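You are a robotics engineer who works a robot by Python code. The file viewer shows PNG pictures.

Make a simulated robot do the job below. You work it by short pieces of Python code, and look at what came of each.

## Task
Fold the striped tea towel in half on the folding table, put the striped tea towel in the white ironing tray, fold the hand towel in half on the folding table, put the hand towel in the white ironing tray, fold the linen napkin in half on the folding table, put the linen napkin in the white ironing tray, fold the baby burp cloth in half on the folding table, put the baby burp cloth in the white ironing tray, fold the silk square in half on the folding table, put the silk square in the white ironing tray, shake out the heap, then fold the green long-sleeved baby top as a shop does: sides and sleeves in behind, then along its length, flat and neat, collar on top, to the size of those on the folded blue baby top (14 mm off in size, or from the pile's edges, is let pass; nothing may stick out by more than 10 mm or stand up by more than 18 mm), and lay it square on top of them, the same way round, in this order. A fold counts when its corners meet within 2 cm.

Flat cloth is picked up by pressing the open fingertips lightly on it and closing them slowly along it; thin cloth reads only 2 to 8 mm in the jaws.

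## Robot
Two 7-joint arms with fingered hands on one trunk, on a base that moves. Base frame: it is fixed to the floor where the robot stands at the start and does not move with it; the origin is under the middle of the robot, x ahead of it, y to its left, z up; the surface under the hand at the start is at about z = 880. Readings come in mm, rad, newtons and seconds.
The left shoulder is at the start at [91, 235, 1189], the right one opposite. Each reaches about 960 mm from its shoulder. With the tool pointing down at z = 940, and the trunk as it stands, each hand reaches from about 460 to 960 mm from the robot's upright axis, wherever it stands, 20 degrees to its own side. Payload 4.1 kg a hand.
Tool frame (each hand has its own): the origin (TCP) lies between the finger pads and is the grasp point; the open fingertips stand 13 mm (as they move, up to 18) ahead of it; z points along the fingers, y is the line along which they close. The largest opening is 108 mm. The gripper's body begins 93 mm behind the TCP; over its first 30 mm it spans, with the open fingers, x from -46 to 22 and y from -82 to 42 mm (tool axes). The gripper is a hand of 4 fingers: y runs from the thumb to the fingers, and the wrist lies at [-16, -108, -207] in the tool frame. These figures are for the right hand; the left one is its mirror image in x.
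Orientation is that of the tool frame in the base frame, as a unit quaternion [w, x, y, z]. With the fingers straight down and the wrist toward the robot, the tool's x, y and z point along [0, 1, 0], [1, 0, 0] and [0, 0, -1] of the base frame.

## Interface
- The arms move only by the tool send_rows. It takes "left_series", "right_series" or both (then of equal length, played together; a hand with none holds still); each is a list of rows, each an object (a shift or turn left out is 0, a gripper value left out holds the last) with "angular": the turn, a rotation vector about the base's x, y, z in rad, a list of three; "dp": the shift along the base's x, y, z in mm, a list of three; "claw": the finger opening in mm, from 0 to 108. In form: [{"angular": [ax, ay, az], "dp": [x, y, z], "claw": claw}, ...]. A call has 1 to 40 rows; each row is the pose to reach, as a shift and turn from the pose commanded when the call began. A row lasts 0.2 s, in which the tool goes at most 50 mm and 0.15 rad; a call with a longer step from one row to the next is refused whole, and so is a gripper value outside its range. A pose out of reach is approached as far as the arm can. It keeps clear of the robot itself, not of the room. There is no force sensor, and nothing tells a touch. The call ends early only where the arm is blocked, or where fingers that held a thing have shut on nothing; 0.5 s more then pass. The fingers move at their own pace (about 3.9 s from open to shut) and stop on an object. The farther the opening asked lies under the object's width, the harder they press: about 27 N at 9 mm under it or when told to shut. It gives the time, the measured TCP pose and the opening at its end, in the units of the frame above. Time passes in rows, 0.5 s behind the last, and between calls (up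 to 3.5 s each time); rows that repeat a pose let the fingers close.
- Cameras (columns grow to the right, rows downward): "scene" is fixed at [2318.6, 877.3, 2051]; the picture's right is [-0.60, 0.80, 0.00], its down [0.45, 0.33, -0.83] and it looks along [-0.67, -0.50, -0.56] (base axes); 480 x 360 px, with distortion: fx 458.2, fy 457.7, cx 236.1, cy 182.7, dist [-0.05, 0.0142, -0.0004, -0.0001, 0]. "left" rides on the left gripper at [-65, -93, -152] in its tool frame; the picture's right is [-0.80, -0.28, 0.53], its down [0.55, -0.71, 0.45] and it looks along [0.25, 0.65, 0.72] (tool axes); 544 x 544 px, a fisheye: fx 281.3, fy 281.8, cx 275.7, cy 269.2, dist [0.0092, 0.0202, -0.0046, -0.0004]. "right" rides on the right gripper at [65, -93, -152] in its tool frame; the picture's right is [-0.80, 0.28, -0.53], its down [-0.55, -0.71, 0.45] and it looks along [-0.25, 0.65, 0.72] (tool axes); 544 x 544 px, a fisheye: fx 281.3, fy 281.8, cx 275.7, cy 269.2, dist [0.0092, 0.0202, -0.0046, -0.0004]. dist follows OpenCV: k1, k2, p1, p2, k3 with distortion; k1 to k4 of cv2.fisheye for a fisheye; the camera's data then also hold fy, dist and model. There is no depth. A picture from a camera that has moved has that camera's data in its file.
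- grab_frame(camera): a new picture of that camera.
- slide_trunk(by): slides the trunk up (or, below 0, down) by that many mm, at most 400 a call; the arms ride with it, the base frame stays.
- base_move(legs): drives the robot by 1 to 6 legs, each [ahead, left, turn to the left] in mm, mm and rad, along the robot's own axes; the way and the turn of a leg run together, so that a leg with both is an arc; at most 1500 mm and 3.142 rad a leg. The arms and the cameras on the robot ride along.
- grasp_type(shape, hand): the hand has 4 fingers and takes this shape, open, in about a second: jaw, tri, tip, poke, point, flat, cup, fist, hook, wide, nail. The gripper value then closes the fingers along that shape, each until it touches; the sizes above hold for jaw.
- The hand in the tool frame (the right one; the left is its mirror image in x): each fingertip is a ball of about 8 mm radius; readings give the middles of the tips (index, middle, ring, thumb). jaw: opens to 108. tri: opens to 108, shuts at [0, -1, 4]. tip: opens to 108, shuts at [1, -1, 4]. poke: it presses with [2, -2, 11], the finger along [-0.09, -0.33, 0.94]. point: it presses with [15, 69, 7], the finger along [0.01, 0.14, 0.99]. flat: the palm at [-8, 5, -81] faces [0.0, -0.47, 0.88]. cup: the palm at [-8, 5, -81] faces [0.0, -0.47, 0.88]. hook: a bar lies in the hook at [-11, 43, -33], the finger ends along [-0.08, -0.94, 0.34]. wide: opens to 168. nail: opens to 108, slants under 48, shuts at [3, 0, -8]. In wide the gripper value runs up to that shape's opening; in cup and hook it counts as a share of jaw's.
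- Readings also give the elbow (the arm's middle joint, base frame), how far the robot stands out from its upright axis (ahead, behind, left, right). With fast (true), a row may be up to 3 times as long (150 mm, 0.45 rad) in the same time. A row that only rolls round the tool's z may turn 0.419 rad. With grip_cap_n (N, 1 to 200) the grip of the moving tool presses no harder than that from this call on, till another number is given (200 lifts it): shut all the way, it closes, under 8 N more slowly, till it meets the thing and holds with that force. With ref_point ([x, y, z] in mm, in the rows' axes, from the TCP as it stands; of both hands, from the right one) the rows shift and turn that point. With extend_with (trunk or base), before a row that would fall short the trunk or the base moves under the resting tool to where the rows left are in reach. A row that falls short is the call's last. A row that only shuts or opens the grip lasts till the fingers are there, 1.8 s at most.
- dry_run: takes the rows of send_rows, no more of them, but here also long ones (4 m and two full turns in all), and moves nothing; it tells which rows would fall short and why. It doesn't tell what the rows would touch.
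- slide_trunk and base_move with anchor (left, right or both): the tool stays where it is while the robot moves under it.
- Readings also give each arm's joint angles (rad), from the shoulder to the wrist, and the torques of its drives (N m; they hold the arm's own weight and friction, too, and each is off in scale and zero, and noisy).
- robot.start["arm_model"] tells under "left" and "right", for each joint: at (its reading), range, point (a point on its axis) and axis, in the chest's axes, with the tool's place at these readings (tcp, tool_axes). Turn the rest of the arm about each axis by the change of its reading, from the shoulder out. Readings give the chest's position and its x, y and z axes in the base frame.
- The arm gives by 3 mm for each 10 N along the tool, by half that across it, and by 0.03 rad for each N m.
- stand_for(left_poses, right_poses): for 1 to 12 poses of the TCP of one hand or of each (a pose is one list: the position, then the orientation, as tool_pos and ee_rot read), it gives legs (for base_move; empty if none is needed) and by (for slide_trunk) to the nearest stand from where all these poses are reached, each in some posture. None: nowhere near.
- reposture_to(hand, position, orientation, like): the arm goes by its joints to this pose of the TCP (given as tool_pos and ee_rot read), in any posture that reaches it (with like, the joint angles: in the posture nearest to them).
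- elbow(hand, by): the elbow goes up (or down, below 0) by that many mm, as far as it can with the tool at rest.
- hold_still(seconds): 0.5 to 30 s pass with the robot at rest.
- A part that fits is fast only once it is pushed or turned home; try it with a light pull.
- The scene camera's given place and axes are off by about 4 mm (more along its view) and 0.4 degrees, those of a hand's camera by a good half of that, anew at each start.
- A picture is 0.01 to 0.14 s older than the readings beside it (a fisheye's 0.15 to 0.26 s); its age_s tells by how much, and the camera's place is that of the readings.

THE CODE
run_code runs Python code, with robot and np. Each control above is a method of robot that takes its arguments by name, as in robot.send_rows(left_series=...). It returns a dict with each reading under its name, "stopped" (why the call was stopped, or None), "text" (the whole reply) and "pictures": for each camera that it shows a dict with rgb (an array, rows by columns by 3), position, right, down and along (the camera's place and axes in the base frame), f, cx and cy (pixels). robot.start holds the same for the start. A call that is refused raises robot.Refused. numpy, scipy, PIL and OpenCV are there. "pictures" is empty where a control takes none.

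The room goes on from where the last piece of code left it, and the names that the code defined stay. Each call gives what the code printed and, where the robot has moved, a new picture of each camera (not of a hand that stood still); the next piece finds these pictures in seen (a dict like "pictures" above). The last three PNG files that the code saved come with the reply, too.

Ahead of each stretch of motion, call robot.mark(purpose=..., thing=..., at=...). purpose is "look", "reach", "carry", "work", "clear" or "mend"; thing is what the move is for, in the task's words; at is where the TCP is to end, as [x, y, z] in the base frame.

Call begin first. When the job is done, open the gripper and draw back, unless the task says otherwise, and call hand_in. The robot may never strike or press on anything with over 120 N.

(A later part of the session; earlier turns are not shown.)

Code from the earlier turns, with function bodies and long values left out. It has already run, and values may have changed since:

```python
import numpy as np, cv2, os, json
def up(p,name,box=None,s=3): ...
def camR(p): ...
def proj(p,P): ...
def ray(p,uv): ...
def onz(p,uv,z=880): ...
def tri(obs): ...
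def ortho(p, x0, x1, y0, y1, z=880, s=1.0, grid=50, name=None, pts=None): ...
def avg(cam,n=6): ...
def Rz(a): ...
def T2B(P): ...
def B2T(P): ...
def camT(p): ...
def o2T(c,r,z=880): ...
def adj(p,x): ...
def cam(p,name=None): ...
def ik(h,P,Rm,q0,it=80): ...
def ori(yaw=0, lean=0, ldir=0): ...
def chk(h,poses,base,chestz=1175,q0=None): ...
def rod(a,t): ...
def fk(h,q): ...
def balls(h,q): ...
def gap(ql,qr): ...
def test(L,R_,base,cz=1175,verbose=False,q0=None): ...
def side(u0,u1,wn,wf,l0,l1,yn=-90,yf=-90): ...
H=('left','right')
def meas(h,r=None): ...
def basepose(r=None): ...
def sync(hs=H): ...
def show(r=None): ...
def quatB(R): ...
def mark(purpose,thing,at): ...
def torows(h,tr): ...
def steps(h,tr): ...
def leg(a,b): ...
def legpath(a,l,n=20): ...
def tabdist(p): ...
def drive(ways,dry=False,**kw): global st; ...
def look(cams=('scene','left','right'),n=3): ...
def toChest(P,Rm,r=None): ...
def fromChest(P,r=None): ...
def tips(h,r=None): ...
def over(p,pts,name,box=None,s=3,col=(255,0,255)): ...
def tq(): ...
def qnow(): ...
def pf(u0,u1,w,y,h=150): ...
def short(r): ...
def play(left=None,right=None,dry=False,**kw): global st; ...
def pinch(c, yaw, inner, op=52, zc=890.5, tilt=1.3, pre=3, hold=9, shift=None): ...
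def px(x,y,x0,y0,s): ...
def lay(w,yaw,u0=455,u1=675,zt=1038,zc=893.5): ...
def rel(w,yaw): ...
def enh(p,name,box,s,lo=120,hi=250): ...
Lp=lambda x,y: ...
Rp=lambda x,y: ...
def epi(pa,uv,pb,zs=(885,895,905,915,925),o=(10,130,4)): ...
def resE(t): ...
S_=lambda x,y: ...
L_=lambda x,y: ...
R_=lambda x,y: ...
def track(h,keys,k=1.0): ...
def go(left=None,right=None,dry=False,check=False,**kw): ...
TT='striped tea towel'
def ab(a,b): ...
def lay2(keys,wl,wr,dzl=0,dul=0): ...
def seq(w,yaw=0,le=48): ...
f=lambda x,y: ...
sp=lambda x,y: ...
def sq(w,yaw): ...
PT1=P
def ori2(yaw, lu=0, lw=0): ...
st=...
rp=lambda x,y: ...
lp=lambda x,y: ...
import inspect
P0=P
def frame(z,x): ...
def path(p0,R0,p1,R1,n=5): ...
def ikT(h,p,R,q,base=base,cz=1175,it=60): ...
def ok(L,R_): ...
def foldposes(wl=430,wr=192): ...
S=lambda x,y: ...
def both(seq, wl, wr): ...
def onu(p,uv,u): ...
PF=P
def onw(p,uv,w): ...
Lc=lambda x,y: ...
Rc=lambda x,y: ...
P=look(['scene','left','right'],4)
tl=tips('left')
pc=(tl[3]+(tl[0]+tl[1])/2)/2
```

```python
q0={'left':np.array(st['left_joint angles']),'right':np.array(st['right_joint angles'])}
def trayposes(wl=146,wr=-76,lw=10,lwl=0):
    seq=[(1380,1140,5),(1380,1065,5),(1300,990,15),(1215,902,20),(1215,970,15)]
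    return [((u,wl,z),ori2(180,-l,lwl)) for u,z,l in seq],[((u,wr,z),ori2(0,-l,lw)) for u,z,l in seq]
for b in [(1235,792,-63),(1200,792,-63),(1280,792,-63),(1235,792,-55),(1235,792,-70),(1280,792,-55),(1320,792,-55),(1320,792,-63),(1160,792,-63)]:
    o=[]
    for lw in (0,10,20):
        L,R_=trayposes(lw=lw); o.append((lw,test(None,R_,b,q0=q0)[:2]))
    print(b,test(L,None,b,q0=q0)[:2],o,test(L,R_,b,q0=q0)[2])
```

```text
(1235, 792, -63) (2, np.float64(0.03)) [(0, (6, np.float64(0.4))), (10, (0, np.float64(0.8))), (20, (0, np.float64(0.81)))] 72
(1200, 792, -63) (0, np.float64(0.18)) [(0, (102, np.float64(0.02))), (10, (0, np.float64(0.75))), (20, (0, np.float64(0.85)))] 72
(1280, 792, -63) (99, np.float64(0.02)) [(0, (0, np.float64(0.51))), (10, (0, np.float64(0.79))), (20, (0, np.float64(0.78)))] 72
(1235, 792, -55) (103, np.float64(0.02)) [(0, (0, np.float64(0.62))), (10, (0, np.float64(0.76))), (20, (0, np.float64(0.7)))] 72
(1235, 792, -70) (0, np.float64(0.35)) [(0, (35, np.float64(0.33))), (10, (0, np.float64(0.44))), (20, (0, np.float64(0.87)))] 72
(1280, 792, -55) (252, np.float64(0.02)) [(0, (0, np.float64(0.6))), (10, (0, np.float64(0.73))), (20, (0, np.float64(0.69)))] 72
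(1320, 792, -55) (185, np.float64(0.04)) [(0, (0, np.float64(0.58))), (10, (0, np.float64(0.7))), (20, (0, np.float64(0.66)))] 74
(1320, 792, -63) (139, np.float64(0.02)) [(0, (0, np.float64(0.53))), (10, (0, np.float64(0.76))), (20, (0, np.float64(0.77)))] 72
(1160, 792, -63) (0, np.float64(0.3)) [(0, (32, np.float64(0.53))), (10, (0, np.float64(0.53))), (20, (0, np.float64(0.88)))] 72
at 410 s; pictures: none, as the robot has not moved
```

```python
BT=(1190,792,-66)
def rebase(p,R,frm,to):
    Z=Rz(np.radians(to[2]-frm[2])); return Z@(np.array(p,float)-[frm[0],frm[1],0])+[to[0],to[1],0], Z@R
L,R_=trayposes(lw=12,lwl=4); print(test(L,R_,BT,q0=q0,verbose=True))
b=basepose()
pL,RL=rebase((1345,150,1150),ori2(180,-5,4),BT,b); pR,RR=rebase((1345,-64,1150),ori2(0,-5,12),BT,b); print(pL,pR)
mark('carry',TT,pR)
Lk=[(8,(390,415,1110),ori(180,12,180),0),(16,pL,RL,0),(1,None,None,0)]
Rk=[(8,(388,199,1110),ori(0,12,180),0),(16,pR,RR,0),(1,None,None,0)]
r=go(Lk,Rk,check=True)
```

```text
left [1380  146 1140] 0 0.58 [ 1.78  0.44 -1.14  1.08  2.13 -1.43 -0.94] [ 459.  229. 1296.]
   right [1380  -76 1140] 0 0.64 [ 1.65  0.65 -1.1   0.68  1.91 -1.19 -0.87] [ 454. -318. 1273.]
   left [1380  146 1065] 0 0.69 [ 1.67  0.44 -1.18  1.19  2.07 -1.32 -0.94] [ 467.  243. 1255.]
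   right [1380  -76 1065] 0 0.79 [ 1.53  0.68 -1.12  0.83  1.89 -1.06 -0.84] [ 453. -344. 1230.]
   left [1300  146  990] 0 0.66 [ 1.69  0.26 -1.33  1.2   1.91 -1.22 -0.78] [ 464.  172. 1237.]
   right [1300  -76  990] 0 0.9 [ 1.24  0.89 -0.96  1.09  1.96 -0.92 -0.97] [ 408. -443. 1162.]
   left [1215  146  902] 0 0.39 [ 1.66 -0.01 -1.43  1.02  1.8  -1.15 -0.71] [ 441.   83. 1191.]
   right [1215  -76  902] 0 0.88 [ 0.96  0.9  -0.68  1.07  1.98 -0.98 -1.23] [ 365. -478. 1086.]
   left [1215  146  970] 0 0.48 [ 1.71  0.07 -1.33  1.09  1.86 -1.19 -0.71] [ 449.  105. 1222.]
   right [1215  -76  970] 0 0.95 [ 1.07  0.98 -0.75  1.16  1.91 -1.02 -1.04] [ 369. -487. 1129.]
(0, np.float64(0.39), 91)
[ 391.0489266   238.25911741 1150.        ] [ 410.6672315    25.16026215 1150.        ]
t 415.5 stopped None base [177.9 863.4 -60.7] chest z 1175.2
  left [ 390.4  237.6 1149.9] off cmd [-0.7 -0.7 -0.1] rot 0.002 open 0.0 q [ 1.83  0.44 -1.18  1.13  2.17 -1.38 -0.88]
  right [ 410.2   23.  1150.2] off cmd [-0.5 -2.1  0.2] rot 0.006 open 0.0 q [ 1.63  0.81 -1.13  0.95  1.92 -1.15 -0.75]
at 416 s; pictures: scene, right, left
```

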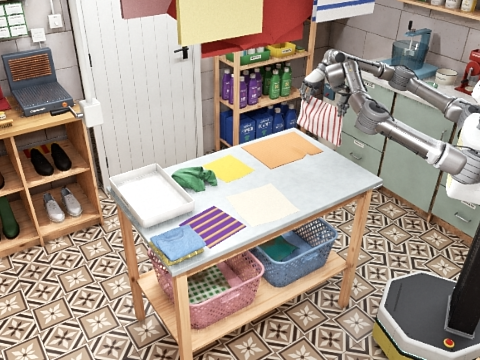

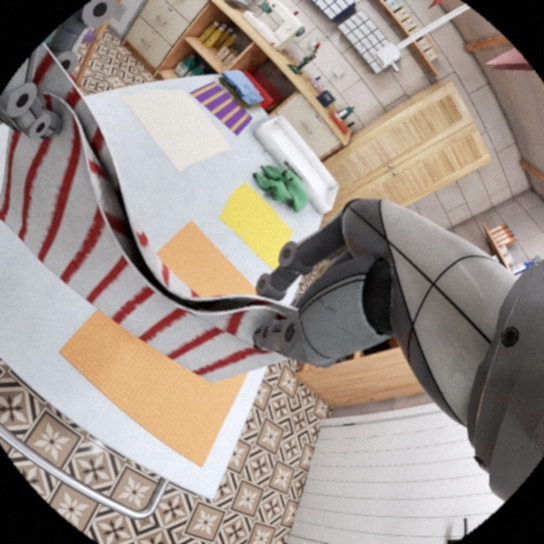

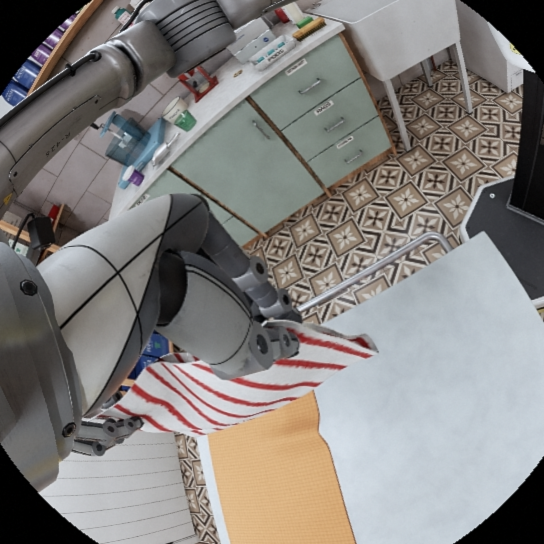

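```python
mark('carry',TT,(1345,-64,1150))
drive([BT])
P=look(['scene','left','right'],3)
ortho(P['left'],1100,1480,-230,480,932,1.4,50,'o.png'); ortho(P['right'],1100,1480,-230,480,932,1.4,50,'o2.png')
```

```text
leg [ 5.1762e+02  8.7301e+02 -9.0000e-02] least distance to the table 316.0
t 427.0 stopped stopped in leg 1: the robot was blocked (the scanner: something stands in an arm's way); the commanded pose is now the measured one base [1175.6  799.7  -64.9] chest z 1175.2
  left [1345.2  160.1 1149.4] off cmd [0. 0. 0.] rot 0.000 open 0.0 q [ 1.83  0.44 -1.18  1.13  2.17 -1.38 -0.89]
  right [1349.9  -54.7 1149.5] off cmd [0. 0. 0.] rot 0.000 open 0.0 q [ 1.63  0.81 -1.13  0.96  1.92 -1.14 -0.74]
time_s: 427.0
left_tool_pos: [1326.5, -275.0, 1149.4]
left_ee_rot: [-0.001, -0.593, 0.804, -0.055]
left_opening: 0.0
left_shape: jaw
left_fingertips: [[-8.9, -0.8, 2.4], [11.4, 1.3, 4.1], [28.6, 2.2, 0.9], [-0.5, -15.3, 3.1]]
left_joint angles: [1.833, 0.436, -1.182, 1.133, 2.171, -1.377, -0.887]
left_joint torques: [18.4, 9.26, 12.05, -6.07, -0.5, 0.35, -0.02]
left_elbow: [1639.0, -43.0, 1314.0]
right_tool_pos: [1262.8, -480.2, 1149.5]
right_ee_rot: [0.097, 0.801, 0.587, -0.059]
right_opening: 0.0
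right_shape: jaw
right_fingertips: [[13.3, 9.1, 4.1], [-12.8, 7.1, 5.7], [-27.9, 3.1, 0.1], [0.8
at 427 s; pictures: scene, right, left, o.png, o2.png
```

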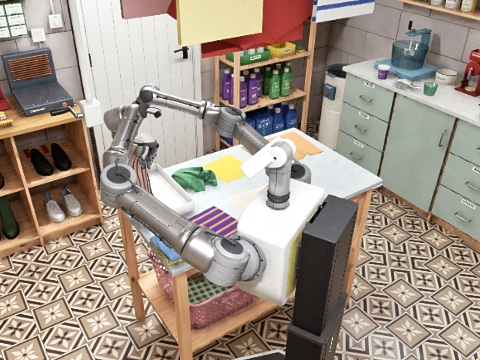

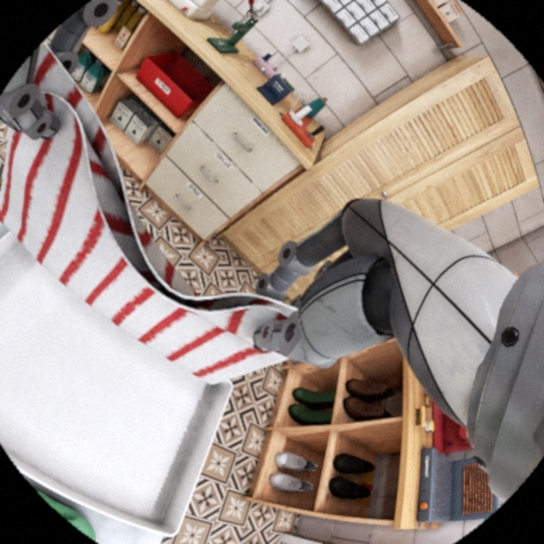

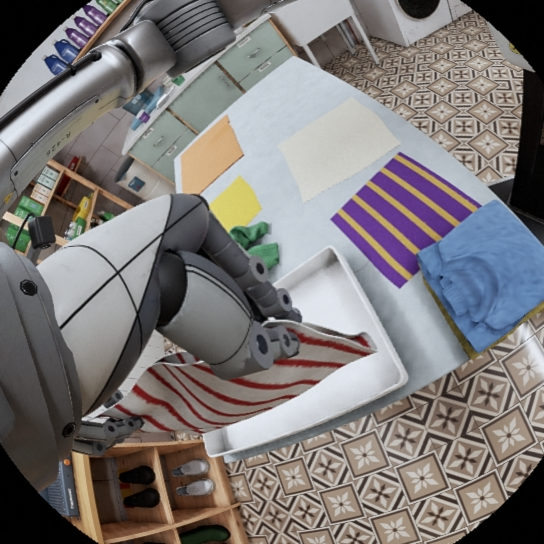

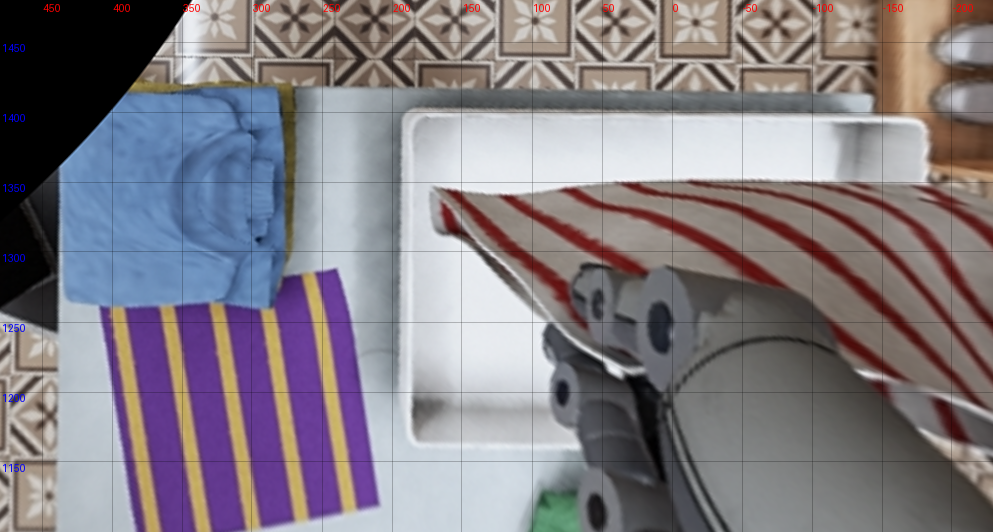

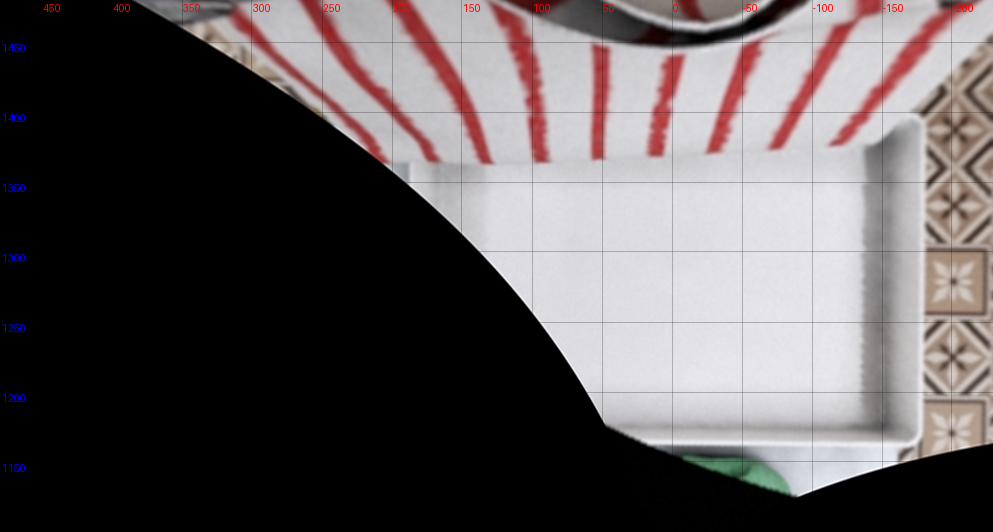

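```python
up(P0['scene'],'s.png',(50,0,170,150),6); up(PF['right'],'r.png',(280,20,400,170),6); up(P['scene'],'s2.png',(50,40,250,240),5)
print(tri([(P0['scene'],(90,112)),(PF['right'],(319,136))]))
for h in H:
    q=np.array(st[h+'_joint angles']); p,R,pts,axs=fk(h,q); b=basepose(); Z=Rz(np.radians(b[2]))
    print(h,np.round((pts+[5,0,0])@Z.T+[b[0],b[1],1175]).tolist(), np.round(P[h]['position']))
```

```text
(array([1516.4959021 ,  133.79657571, 1409.82727578]), [8.3, 8.3])
left [[1356.0, 806.0, 1176.0], [1424.0, 815.0, 1202.0], [1476.0, 718.0, 1235.0], [1570.0, 478.0, 1316.0], [1530.0, 380.0, 1346.0], [1436.0, 168.0, 1373.0], [1407.0, 164.0, 1326.0]] [1423.  237. 1304.]
right [[1056.0, 666.0, 1176.0], [1005.0, 618.0, 1198.0], [1000.0, 506.0, 1221.0], [1019.0, 243.0, 1280.0], [1082.0, 158.0, 1310.0], [1224.0, -23.0, 1354.0], [1261.0, -32.0, 1314.0]] [1243.   37. 1276.]
at 427 s; pictures: s.png, r.png, s2.png
```

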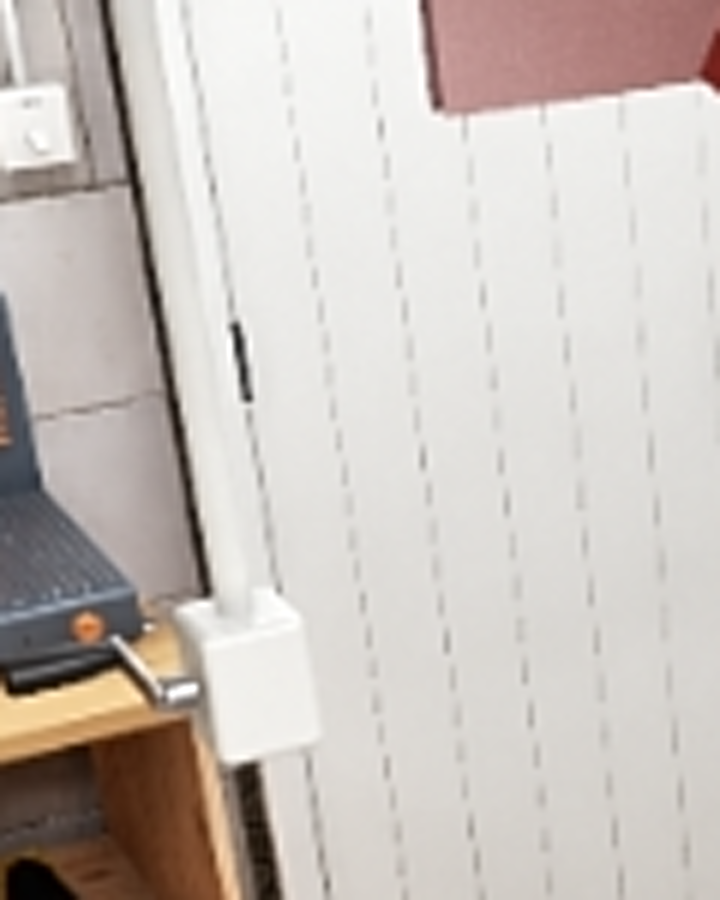

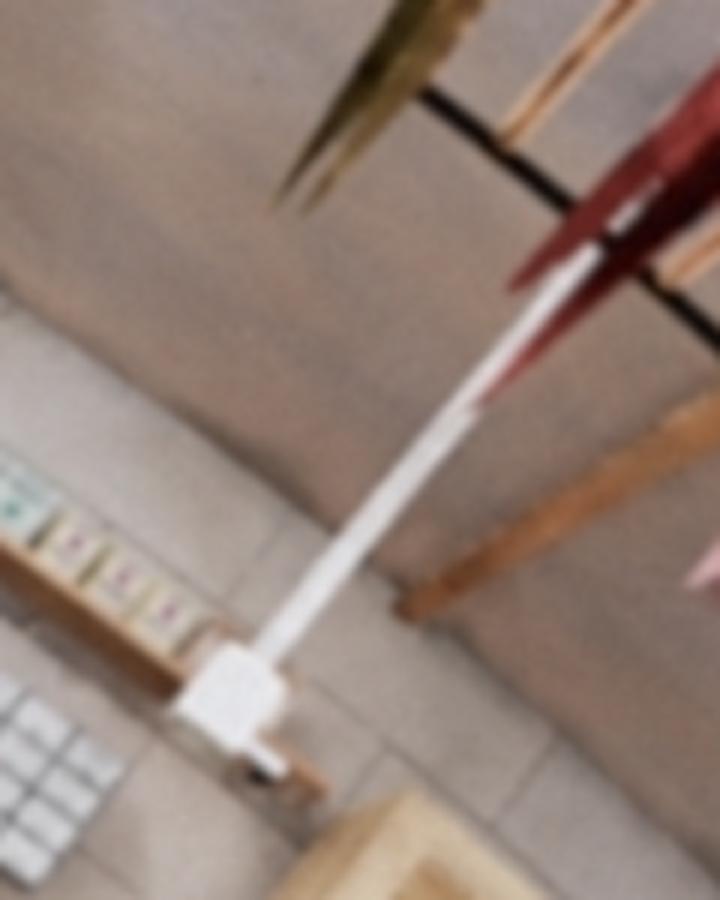

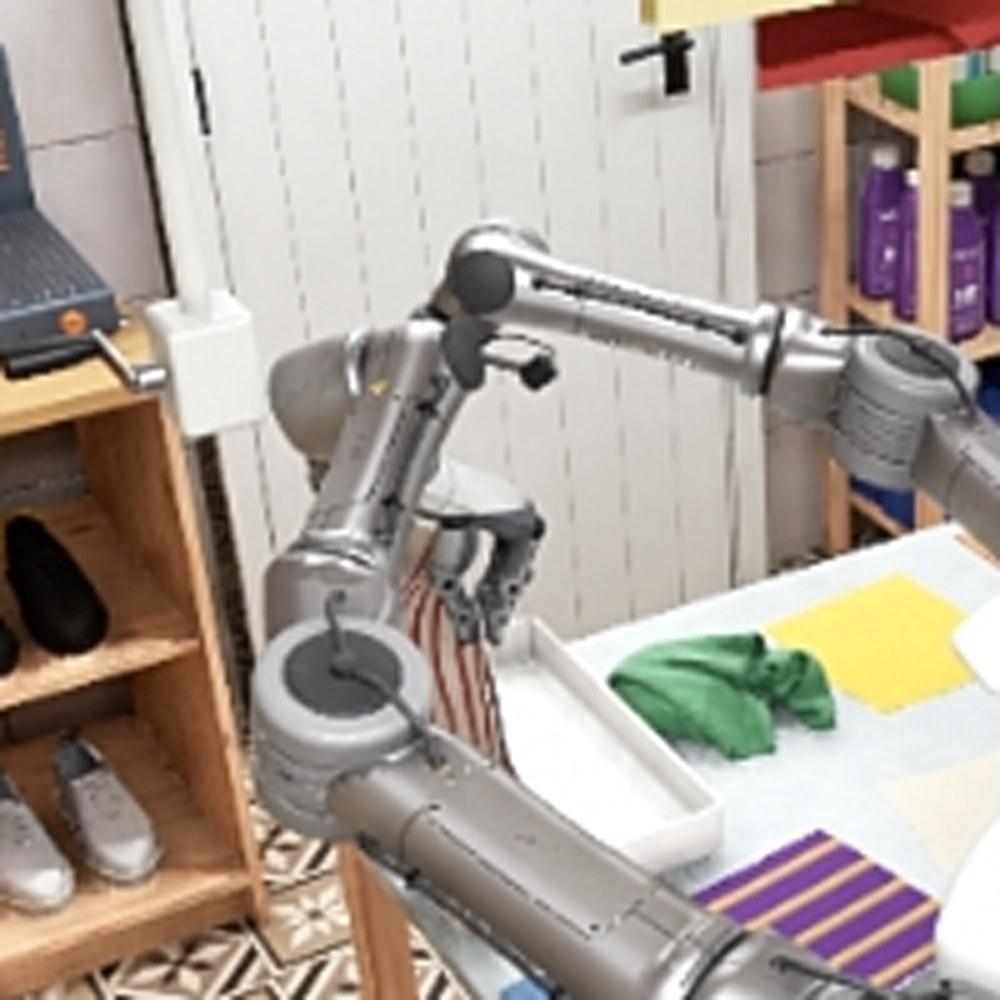

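```python
print(tri([(P0['scene'],(91.5,112)),(PF['right'],(318,136)),(P0['right'],(297.5,191))]))
def tb(seq,wl,wr,lwl=4,lwr=14):
    return [(n,(u,wl,z),ori2(180,-l,lwl),0) for n,u,z,l in seq],[(n,(u,wr,z),ori2(0,-l,lwr),0) for n,u,z,l in seq]
Lk,Rk=tb([(5,1350,1100,14),(4,1369,1062,16),(1,1369,1056,16),(5,1305,988,20),(5,1240,922,24),(2,1240,922,24)],141,-80)
mark('carry',TT,(1240,-80,922))
r=go(Lk,Rk,check=True)
P=look(['scene','left','right'],3)
ortho(P['left'],1130,1440,-200,230,888,2.2,50,'o.png'); up(P['right'],'r.png',None,1.8); up(P['left'],'l.png',None,1.8)
```

```text
(array([1511.68821175,  135.72043358, 1410.24988329]), [9.2, 3.0, 6.2])
t 432.0 stopped None base [1175.6  799.7  -64.9] chest z 1175.3
  left [1240.7  141.5  921.3] off cmd [ 0.7  0.5 -0.7] rot 0.002 open 0.0 q [ 1.72  0.02 -1.46  1.    1.84 -1.2  -0.76]
  right [1240.2  -78.9  921.1] off cmd [ 0.2  1.1 -0.9] rot 0.004 open 0.0 q [ 1.04  0.94 -0.83  1.08  2.15 -0.85 -1.28]
at 432 s; pictures: scene, right, left, o.png, r.png, l.png
```

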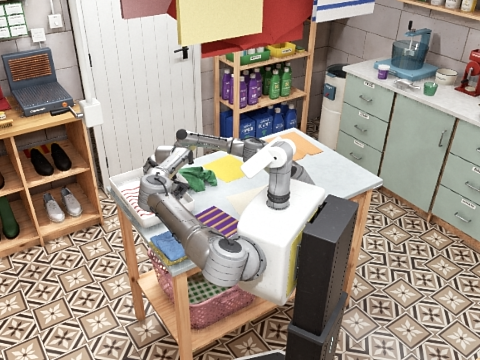

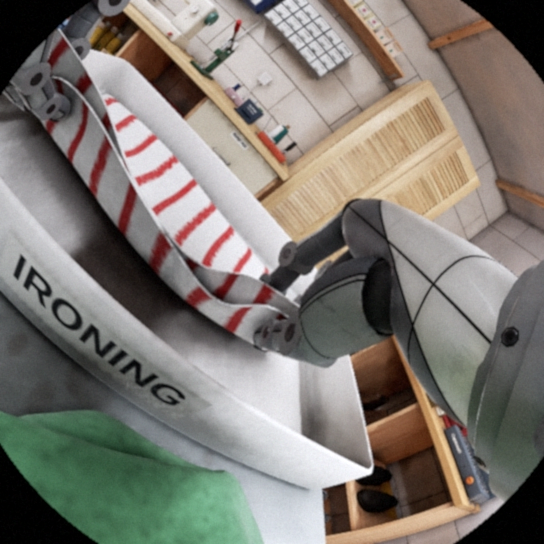

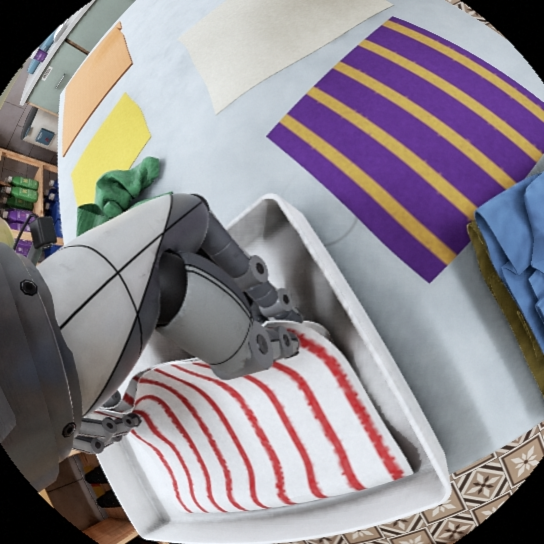

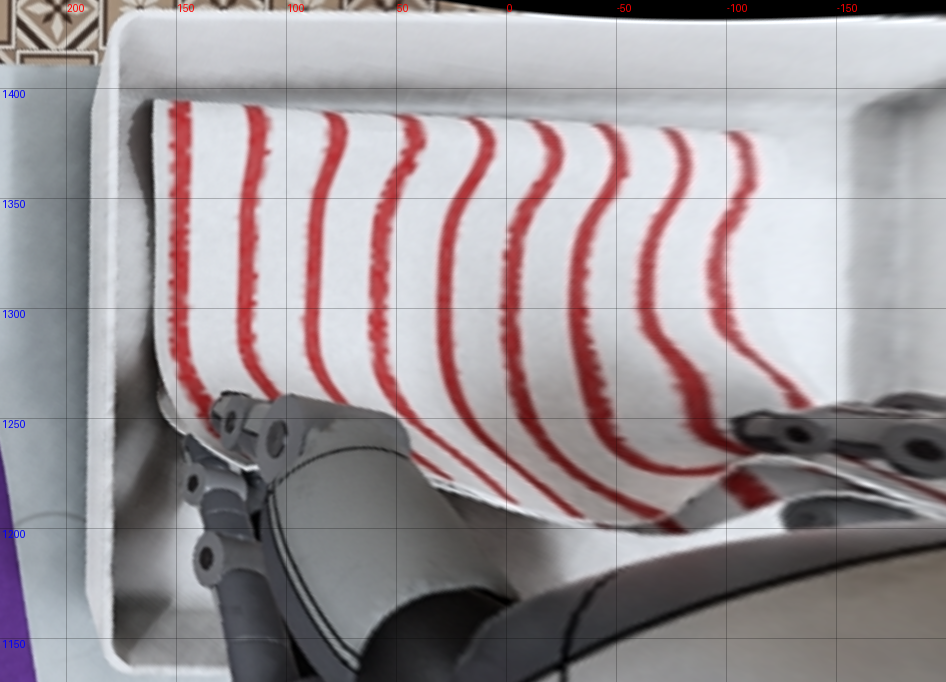

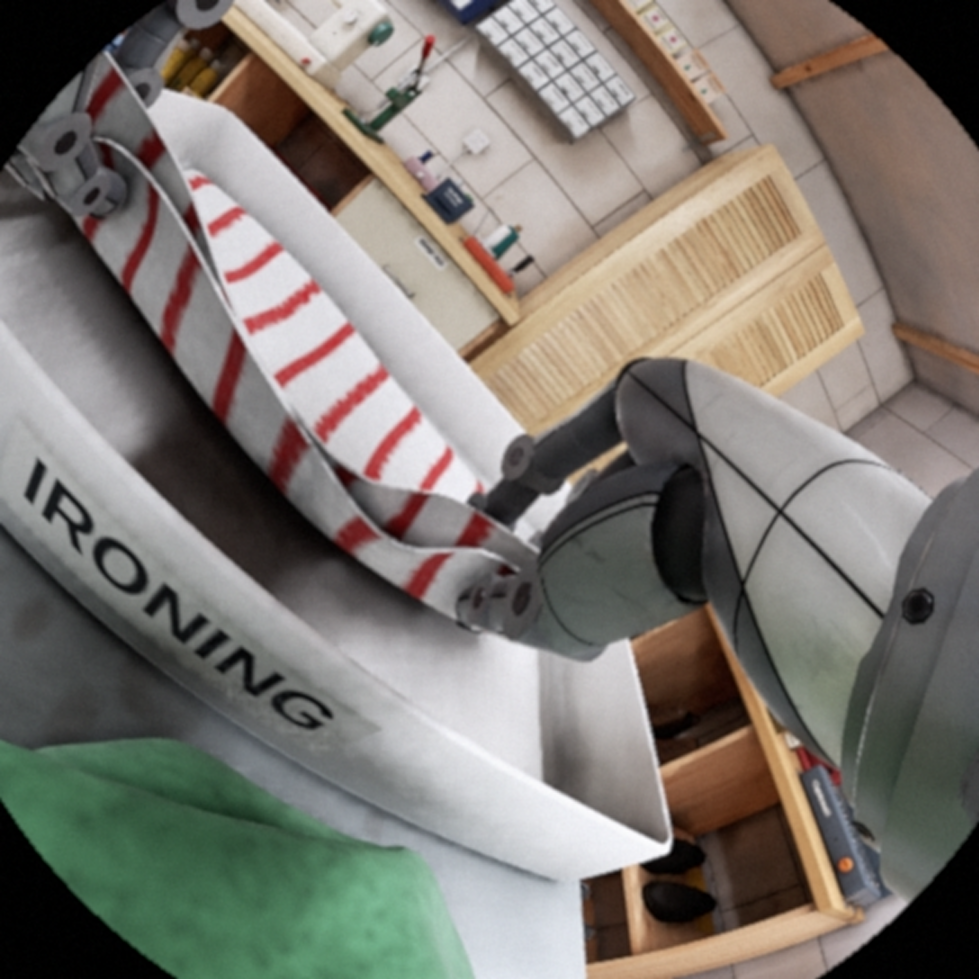

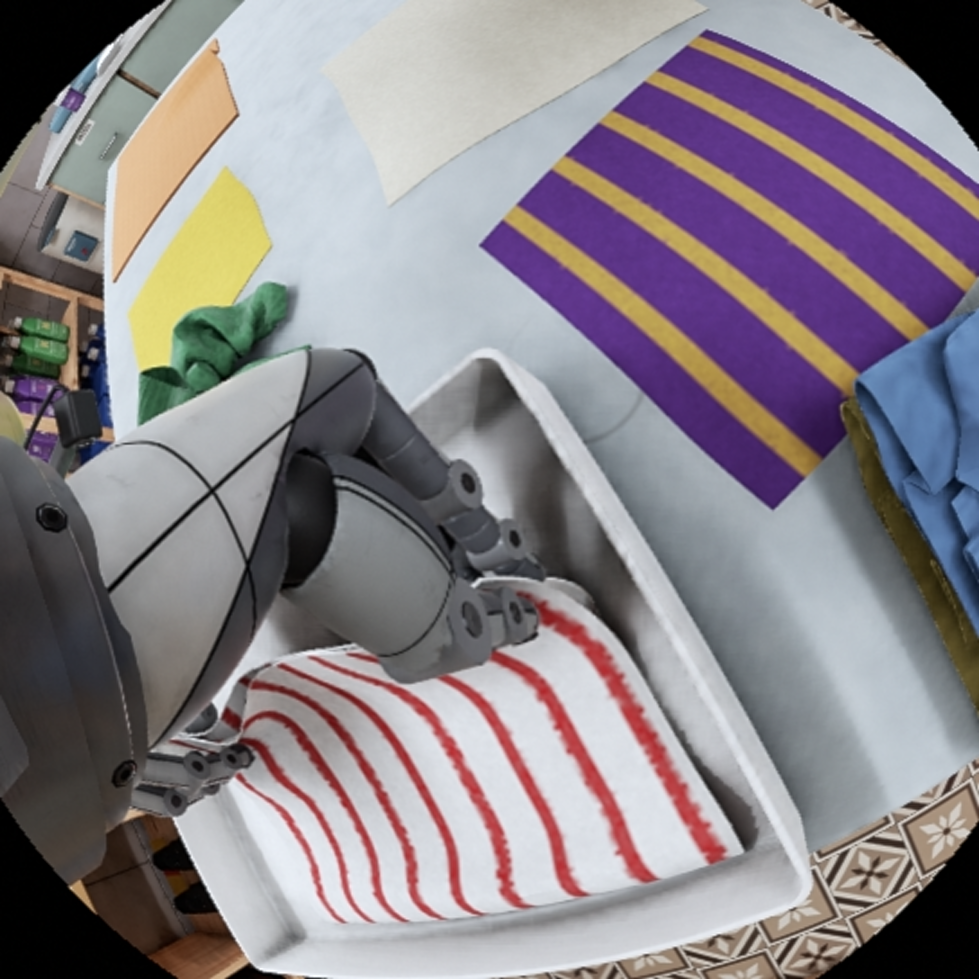

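```python
mark('carry',TT,(1224,-87,904))
Lk=[(5,(1222,143,906),ori2(180,-14,4),0),(1,None,None,0),(1,None,None,12),(2,None,None,12),(3,(1220,143,922),None,12),(2,None,None,12)]
Rk=[(5,(1224,-87,904),ori2(0,-7,14),0),(1,None,None,0)]
r=go(Lk,Rk,check=True)
P=look(['scene','left','right'],3)
up(P['right'],'r.png',(0,0,330,400),2.7); up(P['left'],'l.png',(150,200,450,500),3.3)
```

```text
t 435.9 stopped None base [1175.7  799.7  -64.9] chest z 1178.0
  left [1220.5  143.5  921.8] off cmd [ 0.5  0.5 -0.2] rot 0.004 open 11.8 q [ 1.66  0.06 -1.4   1.05  1.88 -1.11 -0.8 ]
  right [1224.5  -86.1  904.3] off cmd [0.5 0.9 0.3] rot 0.004 open 0.0 q [ 1.16  0.94 -1.05  1.09  1.92 -0.87 -1.05]
at 436 s; pictures: scene, right, left, r.png, l.png
```

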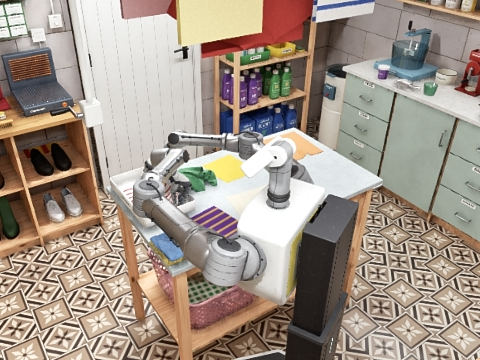

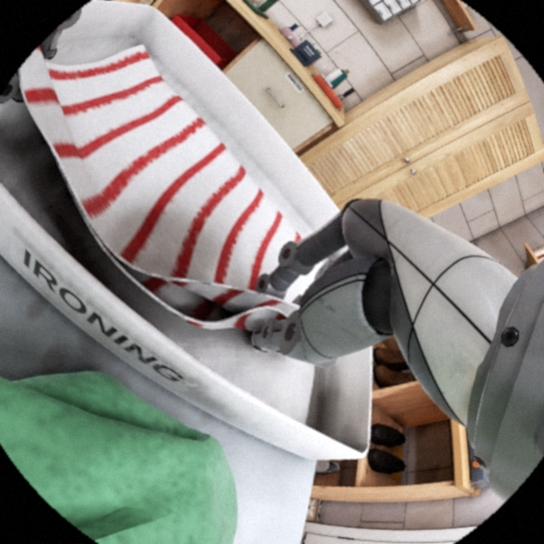

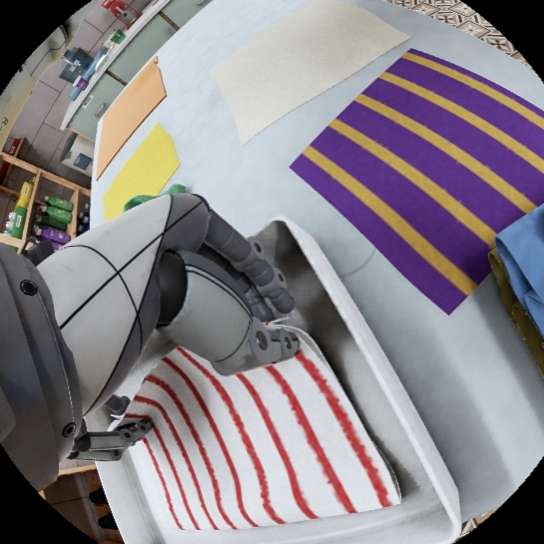

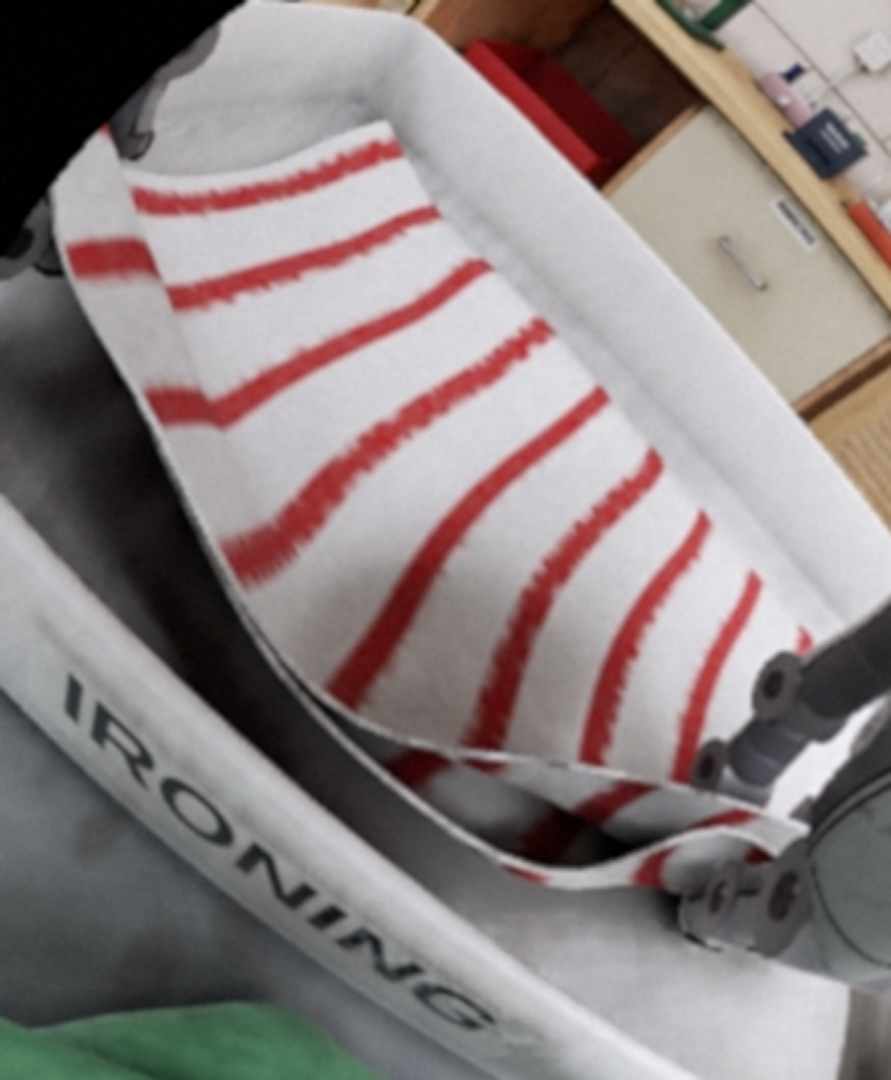

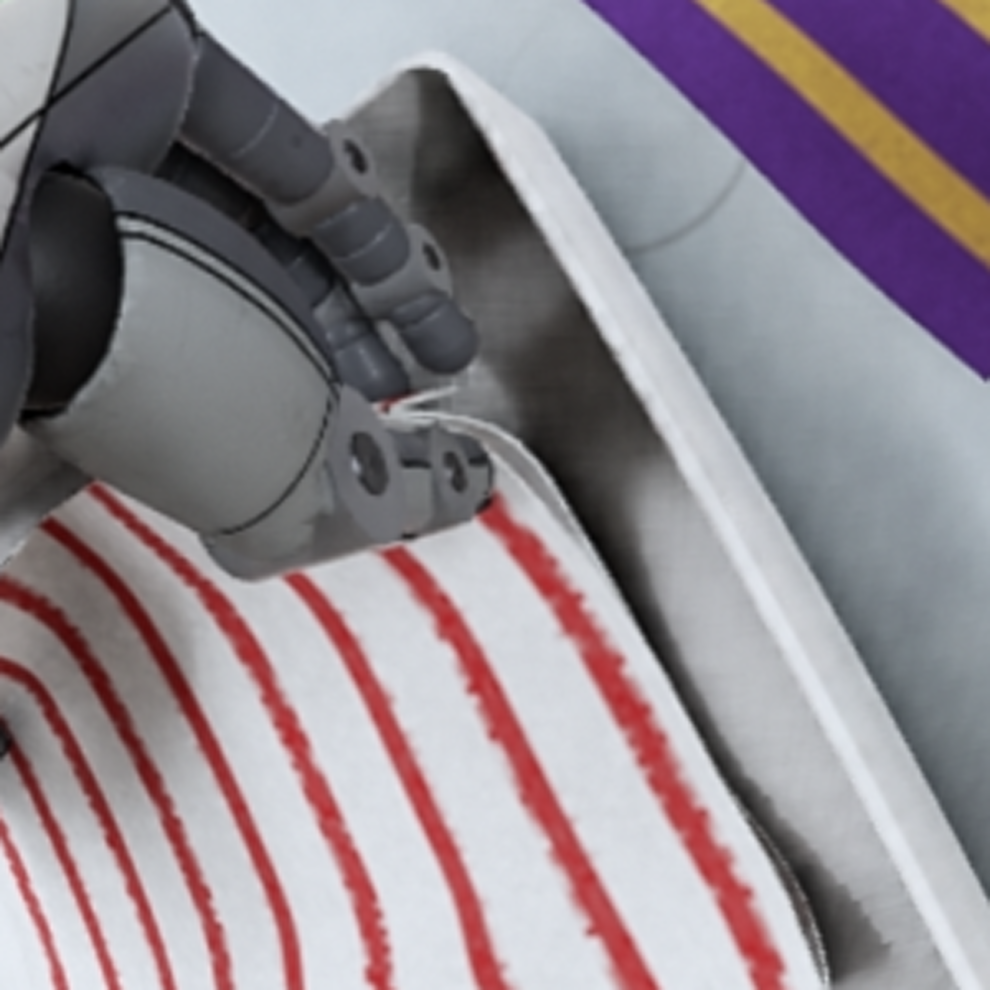

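```python
mark('mend',TT,(1250,146,955))
r=go([(1,None,None,0),(3,None,None,0),(4,(1250,146,955),None,0),(2,None,None,0)],None,check=True)
P=look(['scene','left','right'],3)
up(P['right'],'r.png',(0,0,330,400),2.7); up(P['left'],'l.png',(150,200,450,500),3.3); ortho(P['left'],1130,1440,-200,230,888,2.2,50,'o.png'); print(st['left_fingertips'])
```

```text
t 439.4 stopped None base [1175.7  799.7  -64.9] chest z 1176.2
  left [1250.9  146.3  954.5] off cmd [ 0.9  0.3 -0.5] rot 0.006 open 0.0 q [ 1.7   0.15 -1.39  1.13  1.93 -1.14 -0.8 ]
  right [1225.7  -84.9  905.2] off cmd [1.7 2.1 1.2] rot 0.005 open 0.0 q [ 1.16  0.94 -1.05  1.1   1.92 -0.87 -1.04]
[[-10.3, 2.3, 4.3], [13.7, 8.4, 7.1], [28.9, 0.7, 0.4], [-1.5, -2.4, 3.9]]
at 439 s; pictures: scene, left, r.png, l.png, o.png
```

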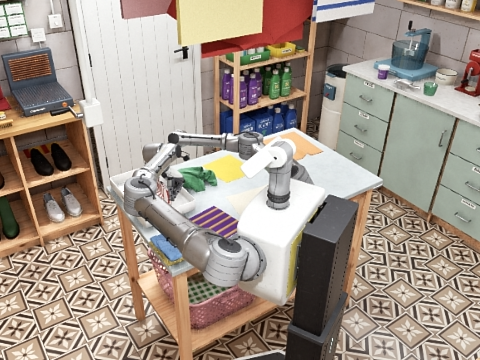

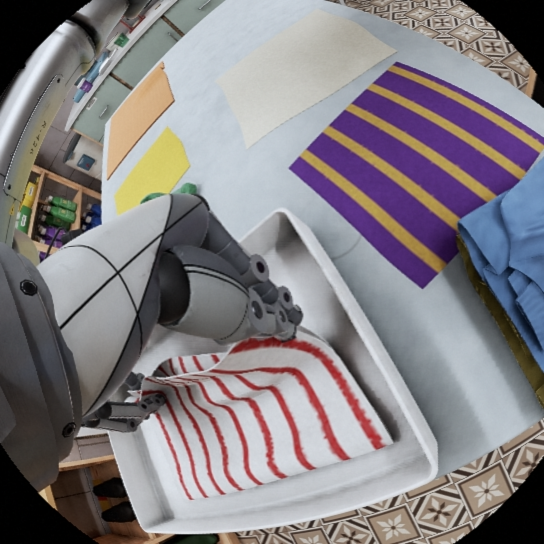

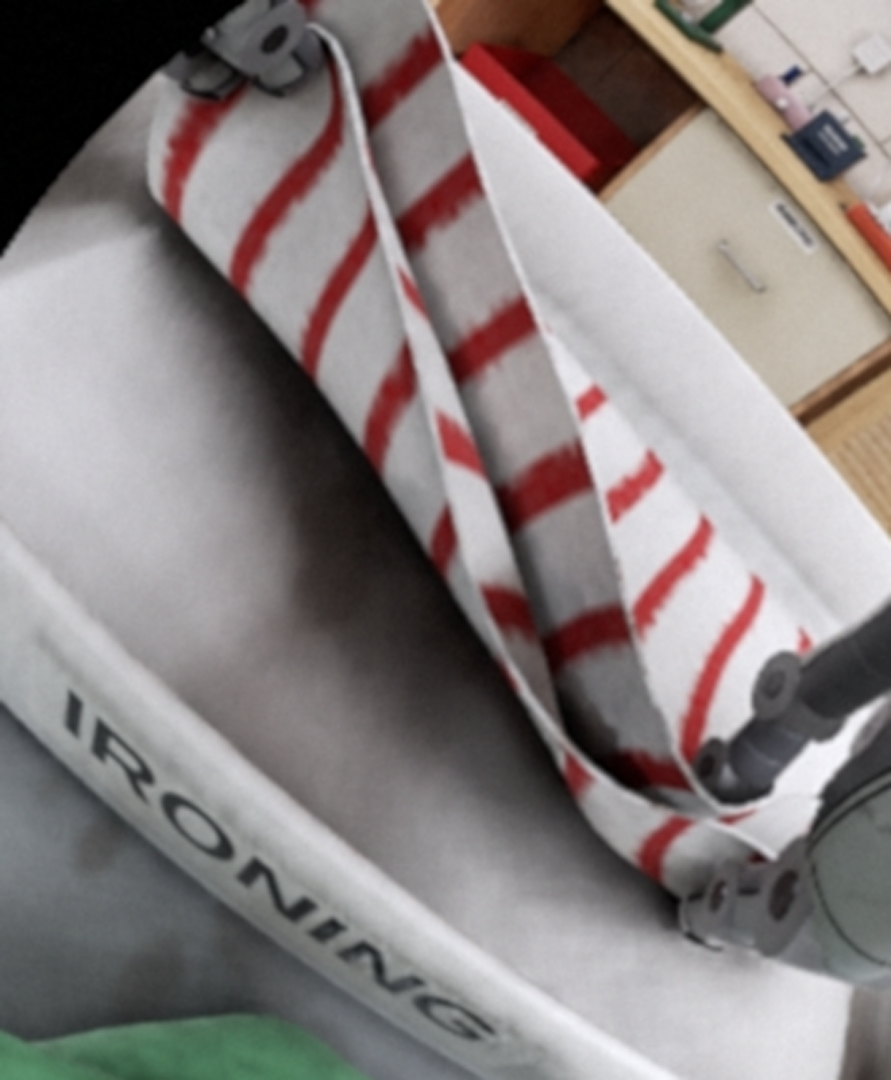

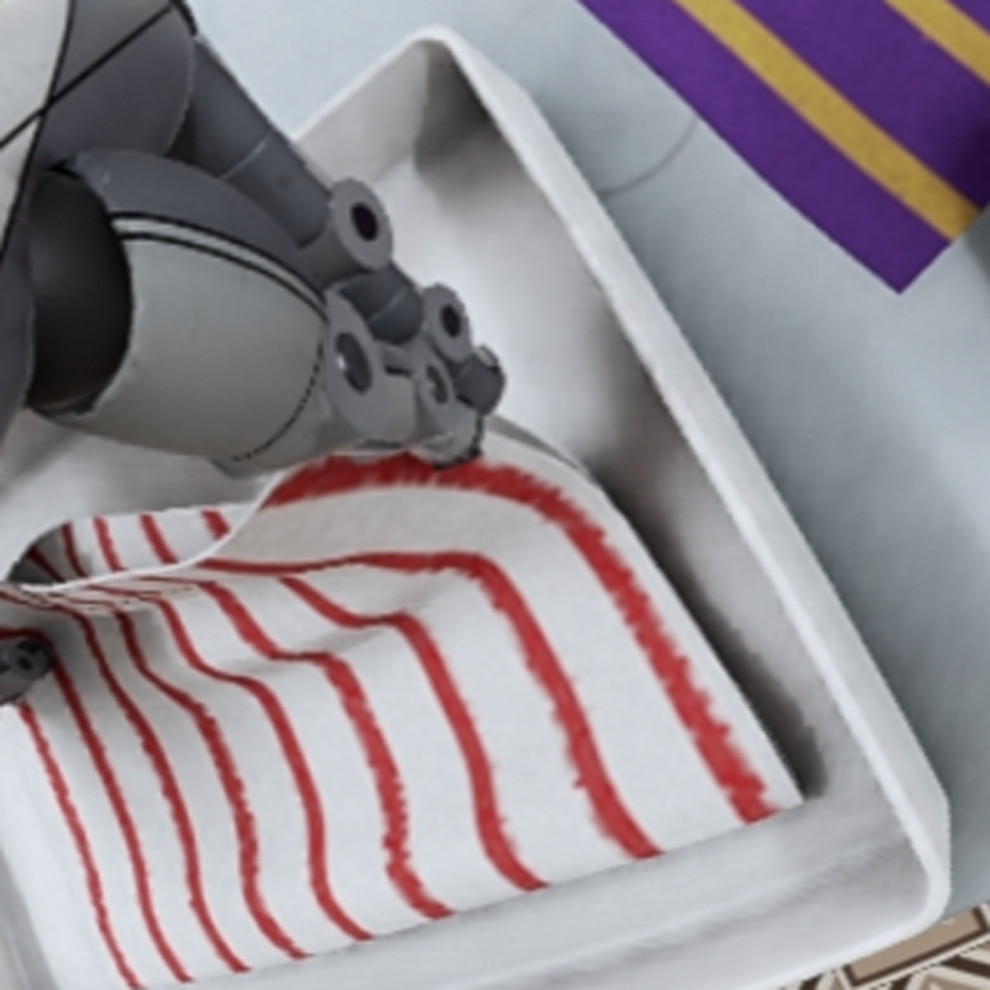

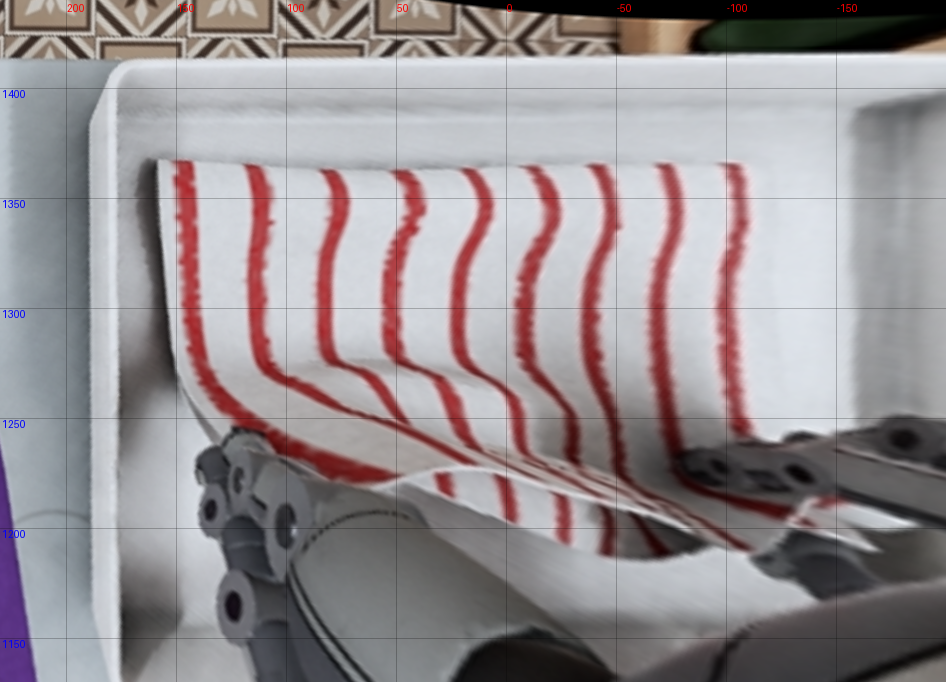

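```python
mark('mend',TT,(1218,144,933))
r=go([(4,(1219,144,921),None,0),(1,None,None,12),(2,None,None,12),(3,(1217,144,933),None,12),(2,None,None,12)],None,check=True)
P=look(['left','right'],3)
up(P['right'],'r.png',(0,0,200,250),4.4); up(P['left'],'l.png',(210,240,370,400),6)
```

```text
t 442.9 stopped None base [1175.7  799.7  -64.9] chest z 1176.2
  left [1217.9  144.6  932.3] off cmd [ 0.9  0.6 -0.7] rot 0.004 open 12.9 q [ 1.68  0.07 -1.39  1.06  1.89 -1.12 -0.78]
  right [1224.7  -86.   904.2] off cmd [0.7 1.  0.2] rot 0.004 open 0.0 q [ 1.16  0.94 -1.05  1.09  1.92 -0.87 -1.05]
at 443 s; pictures: scene, left, r.png, l.png
```

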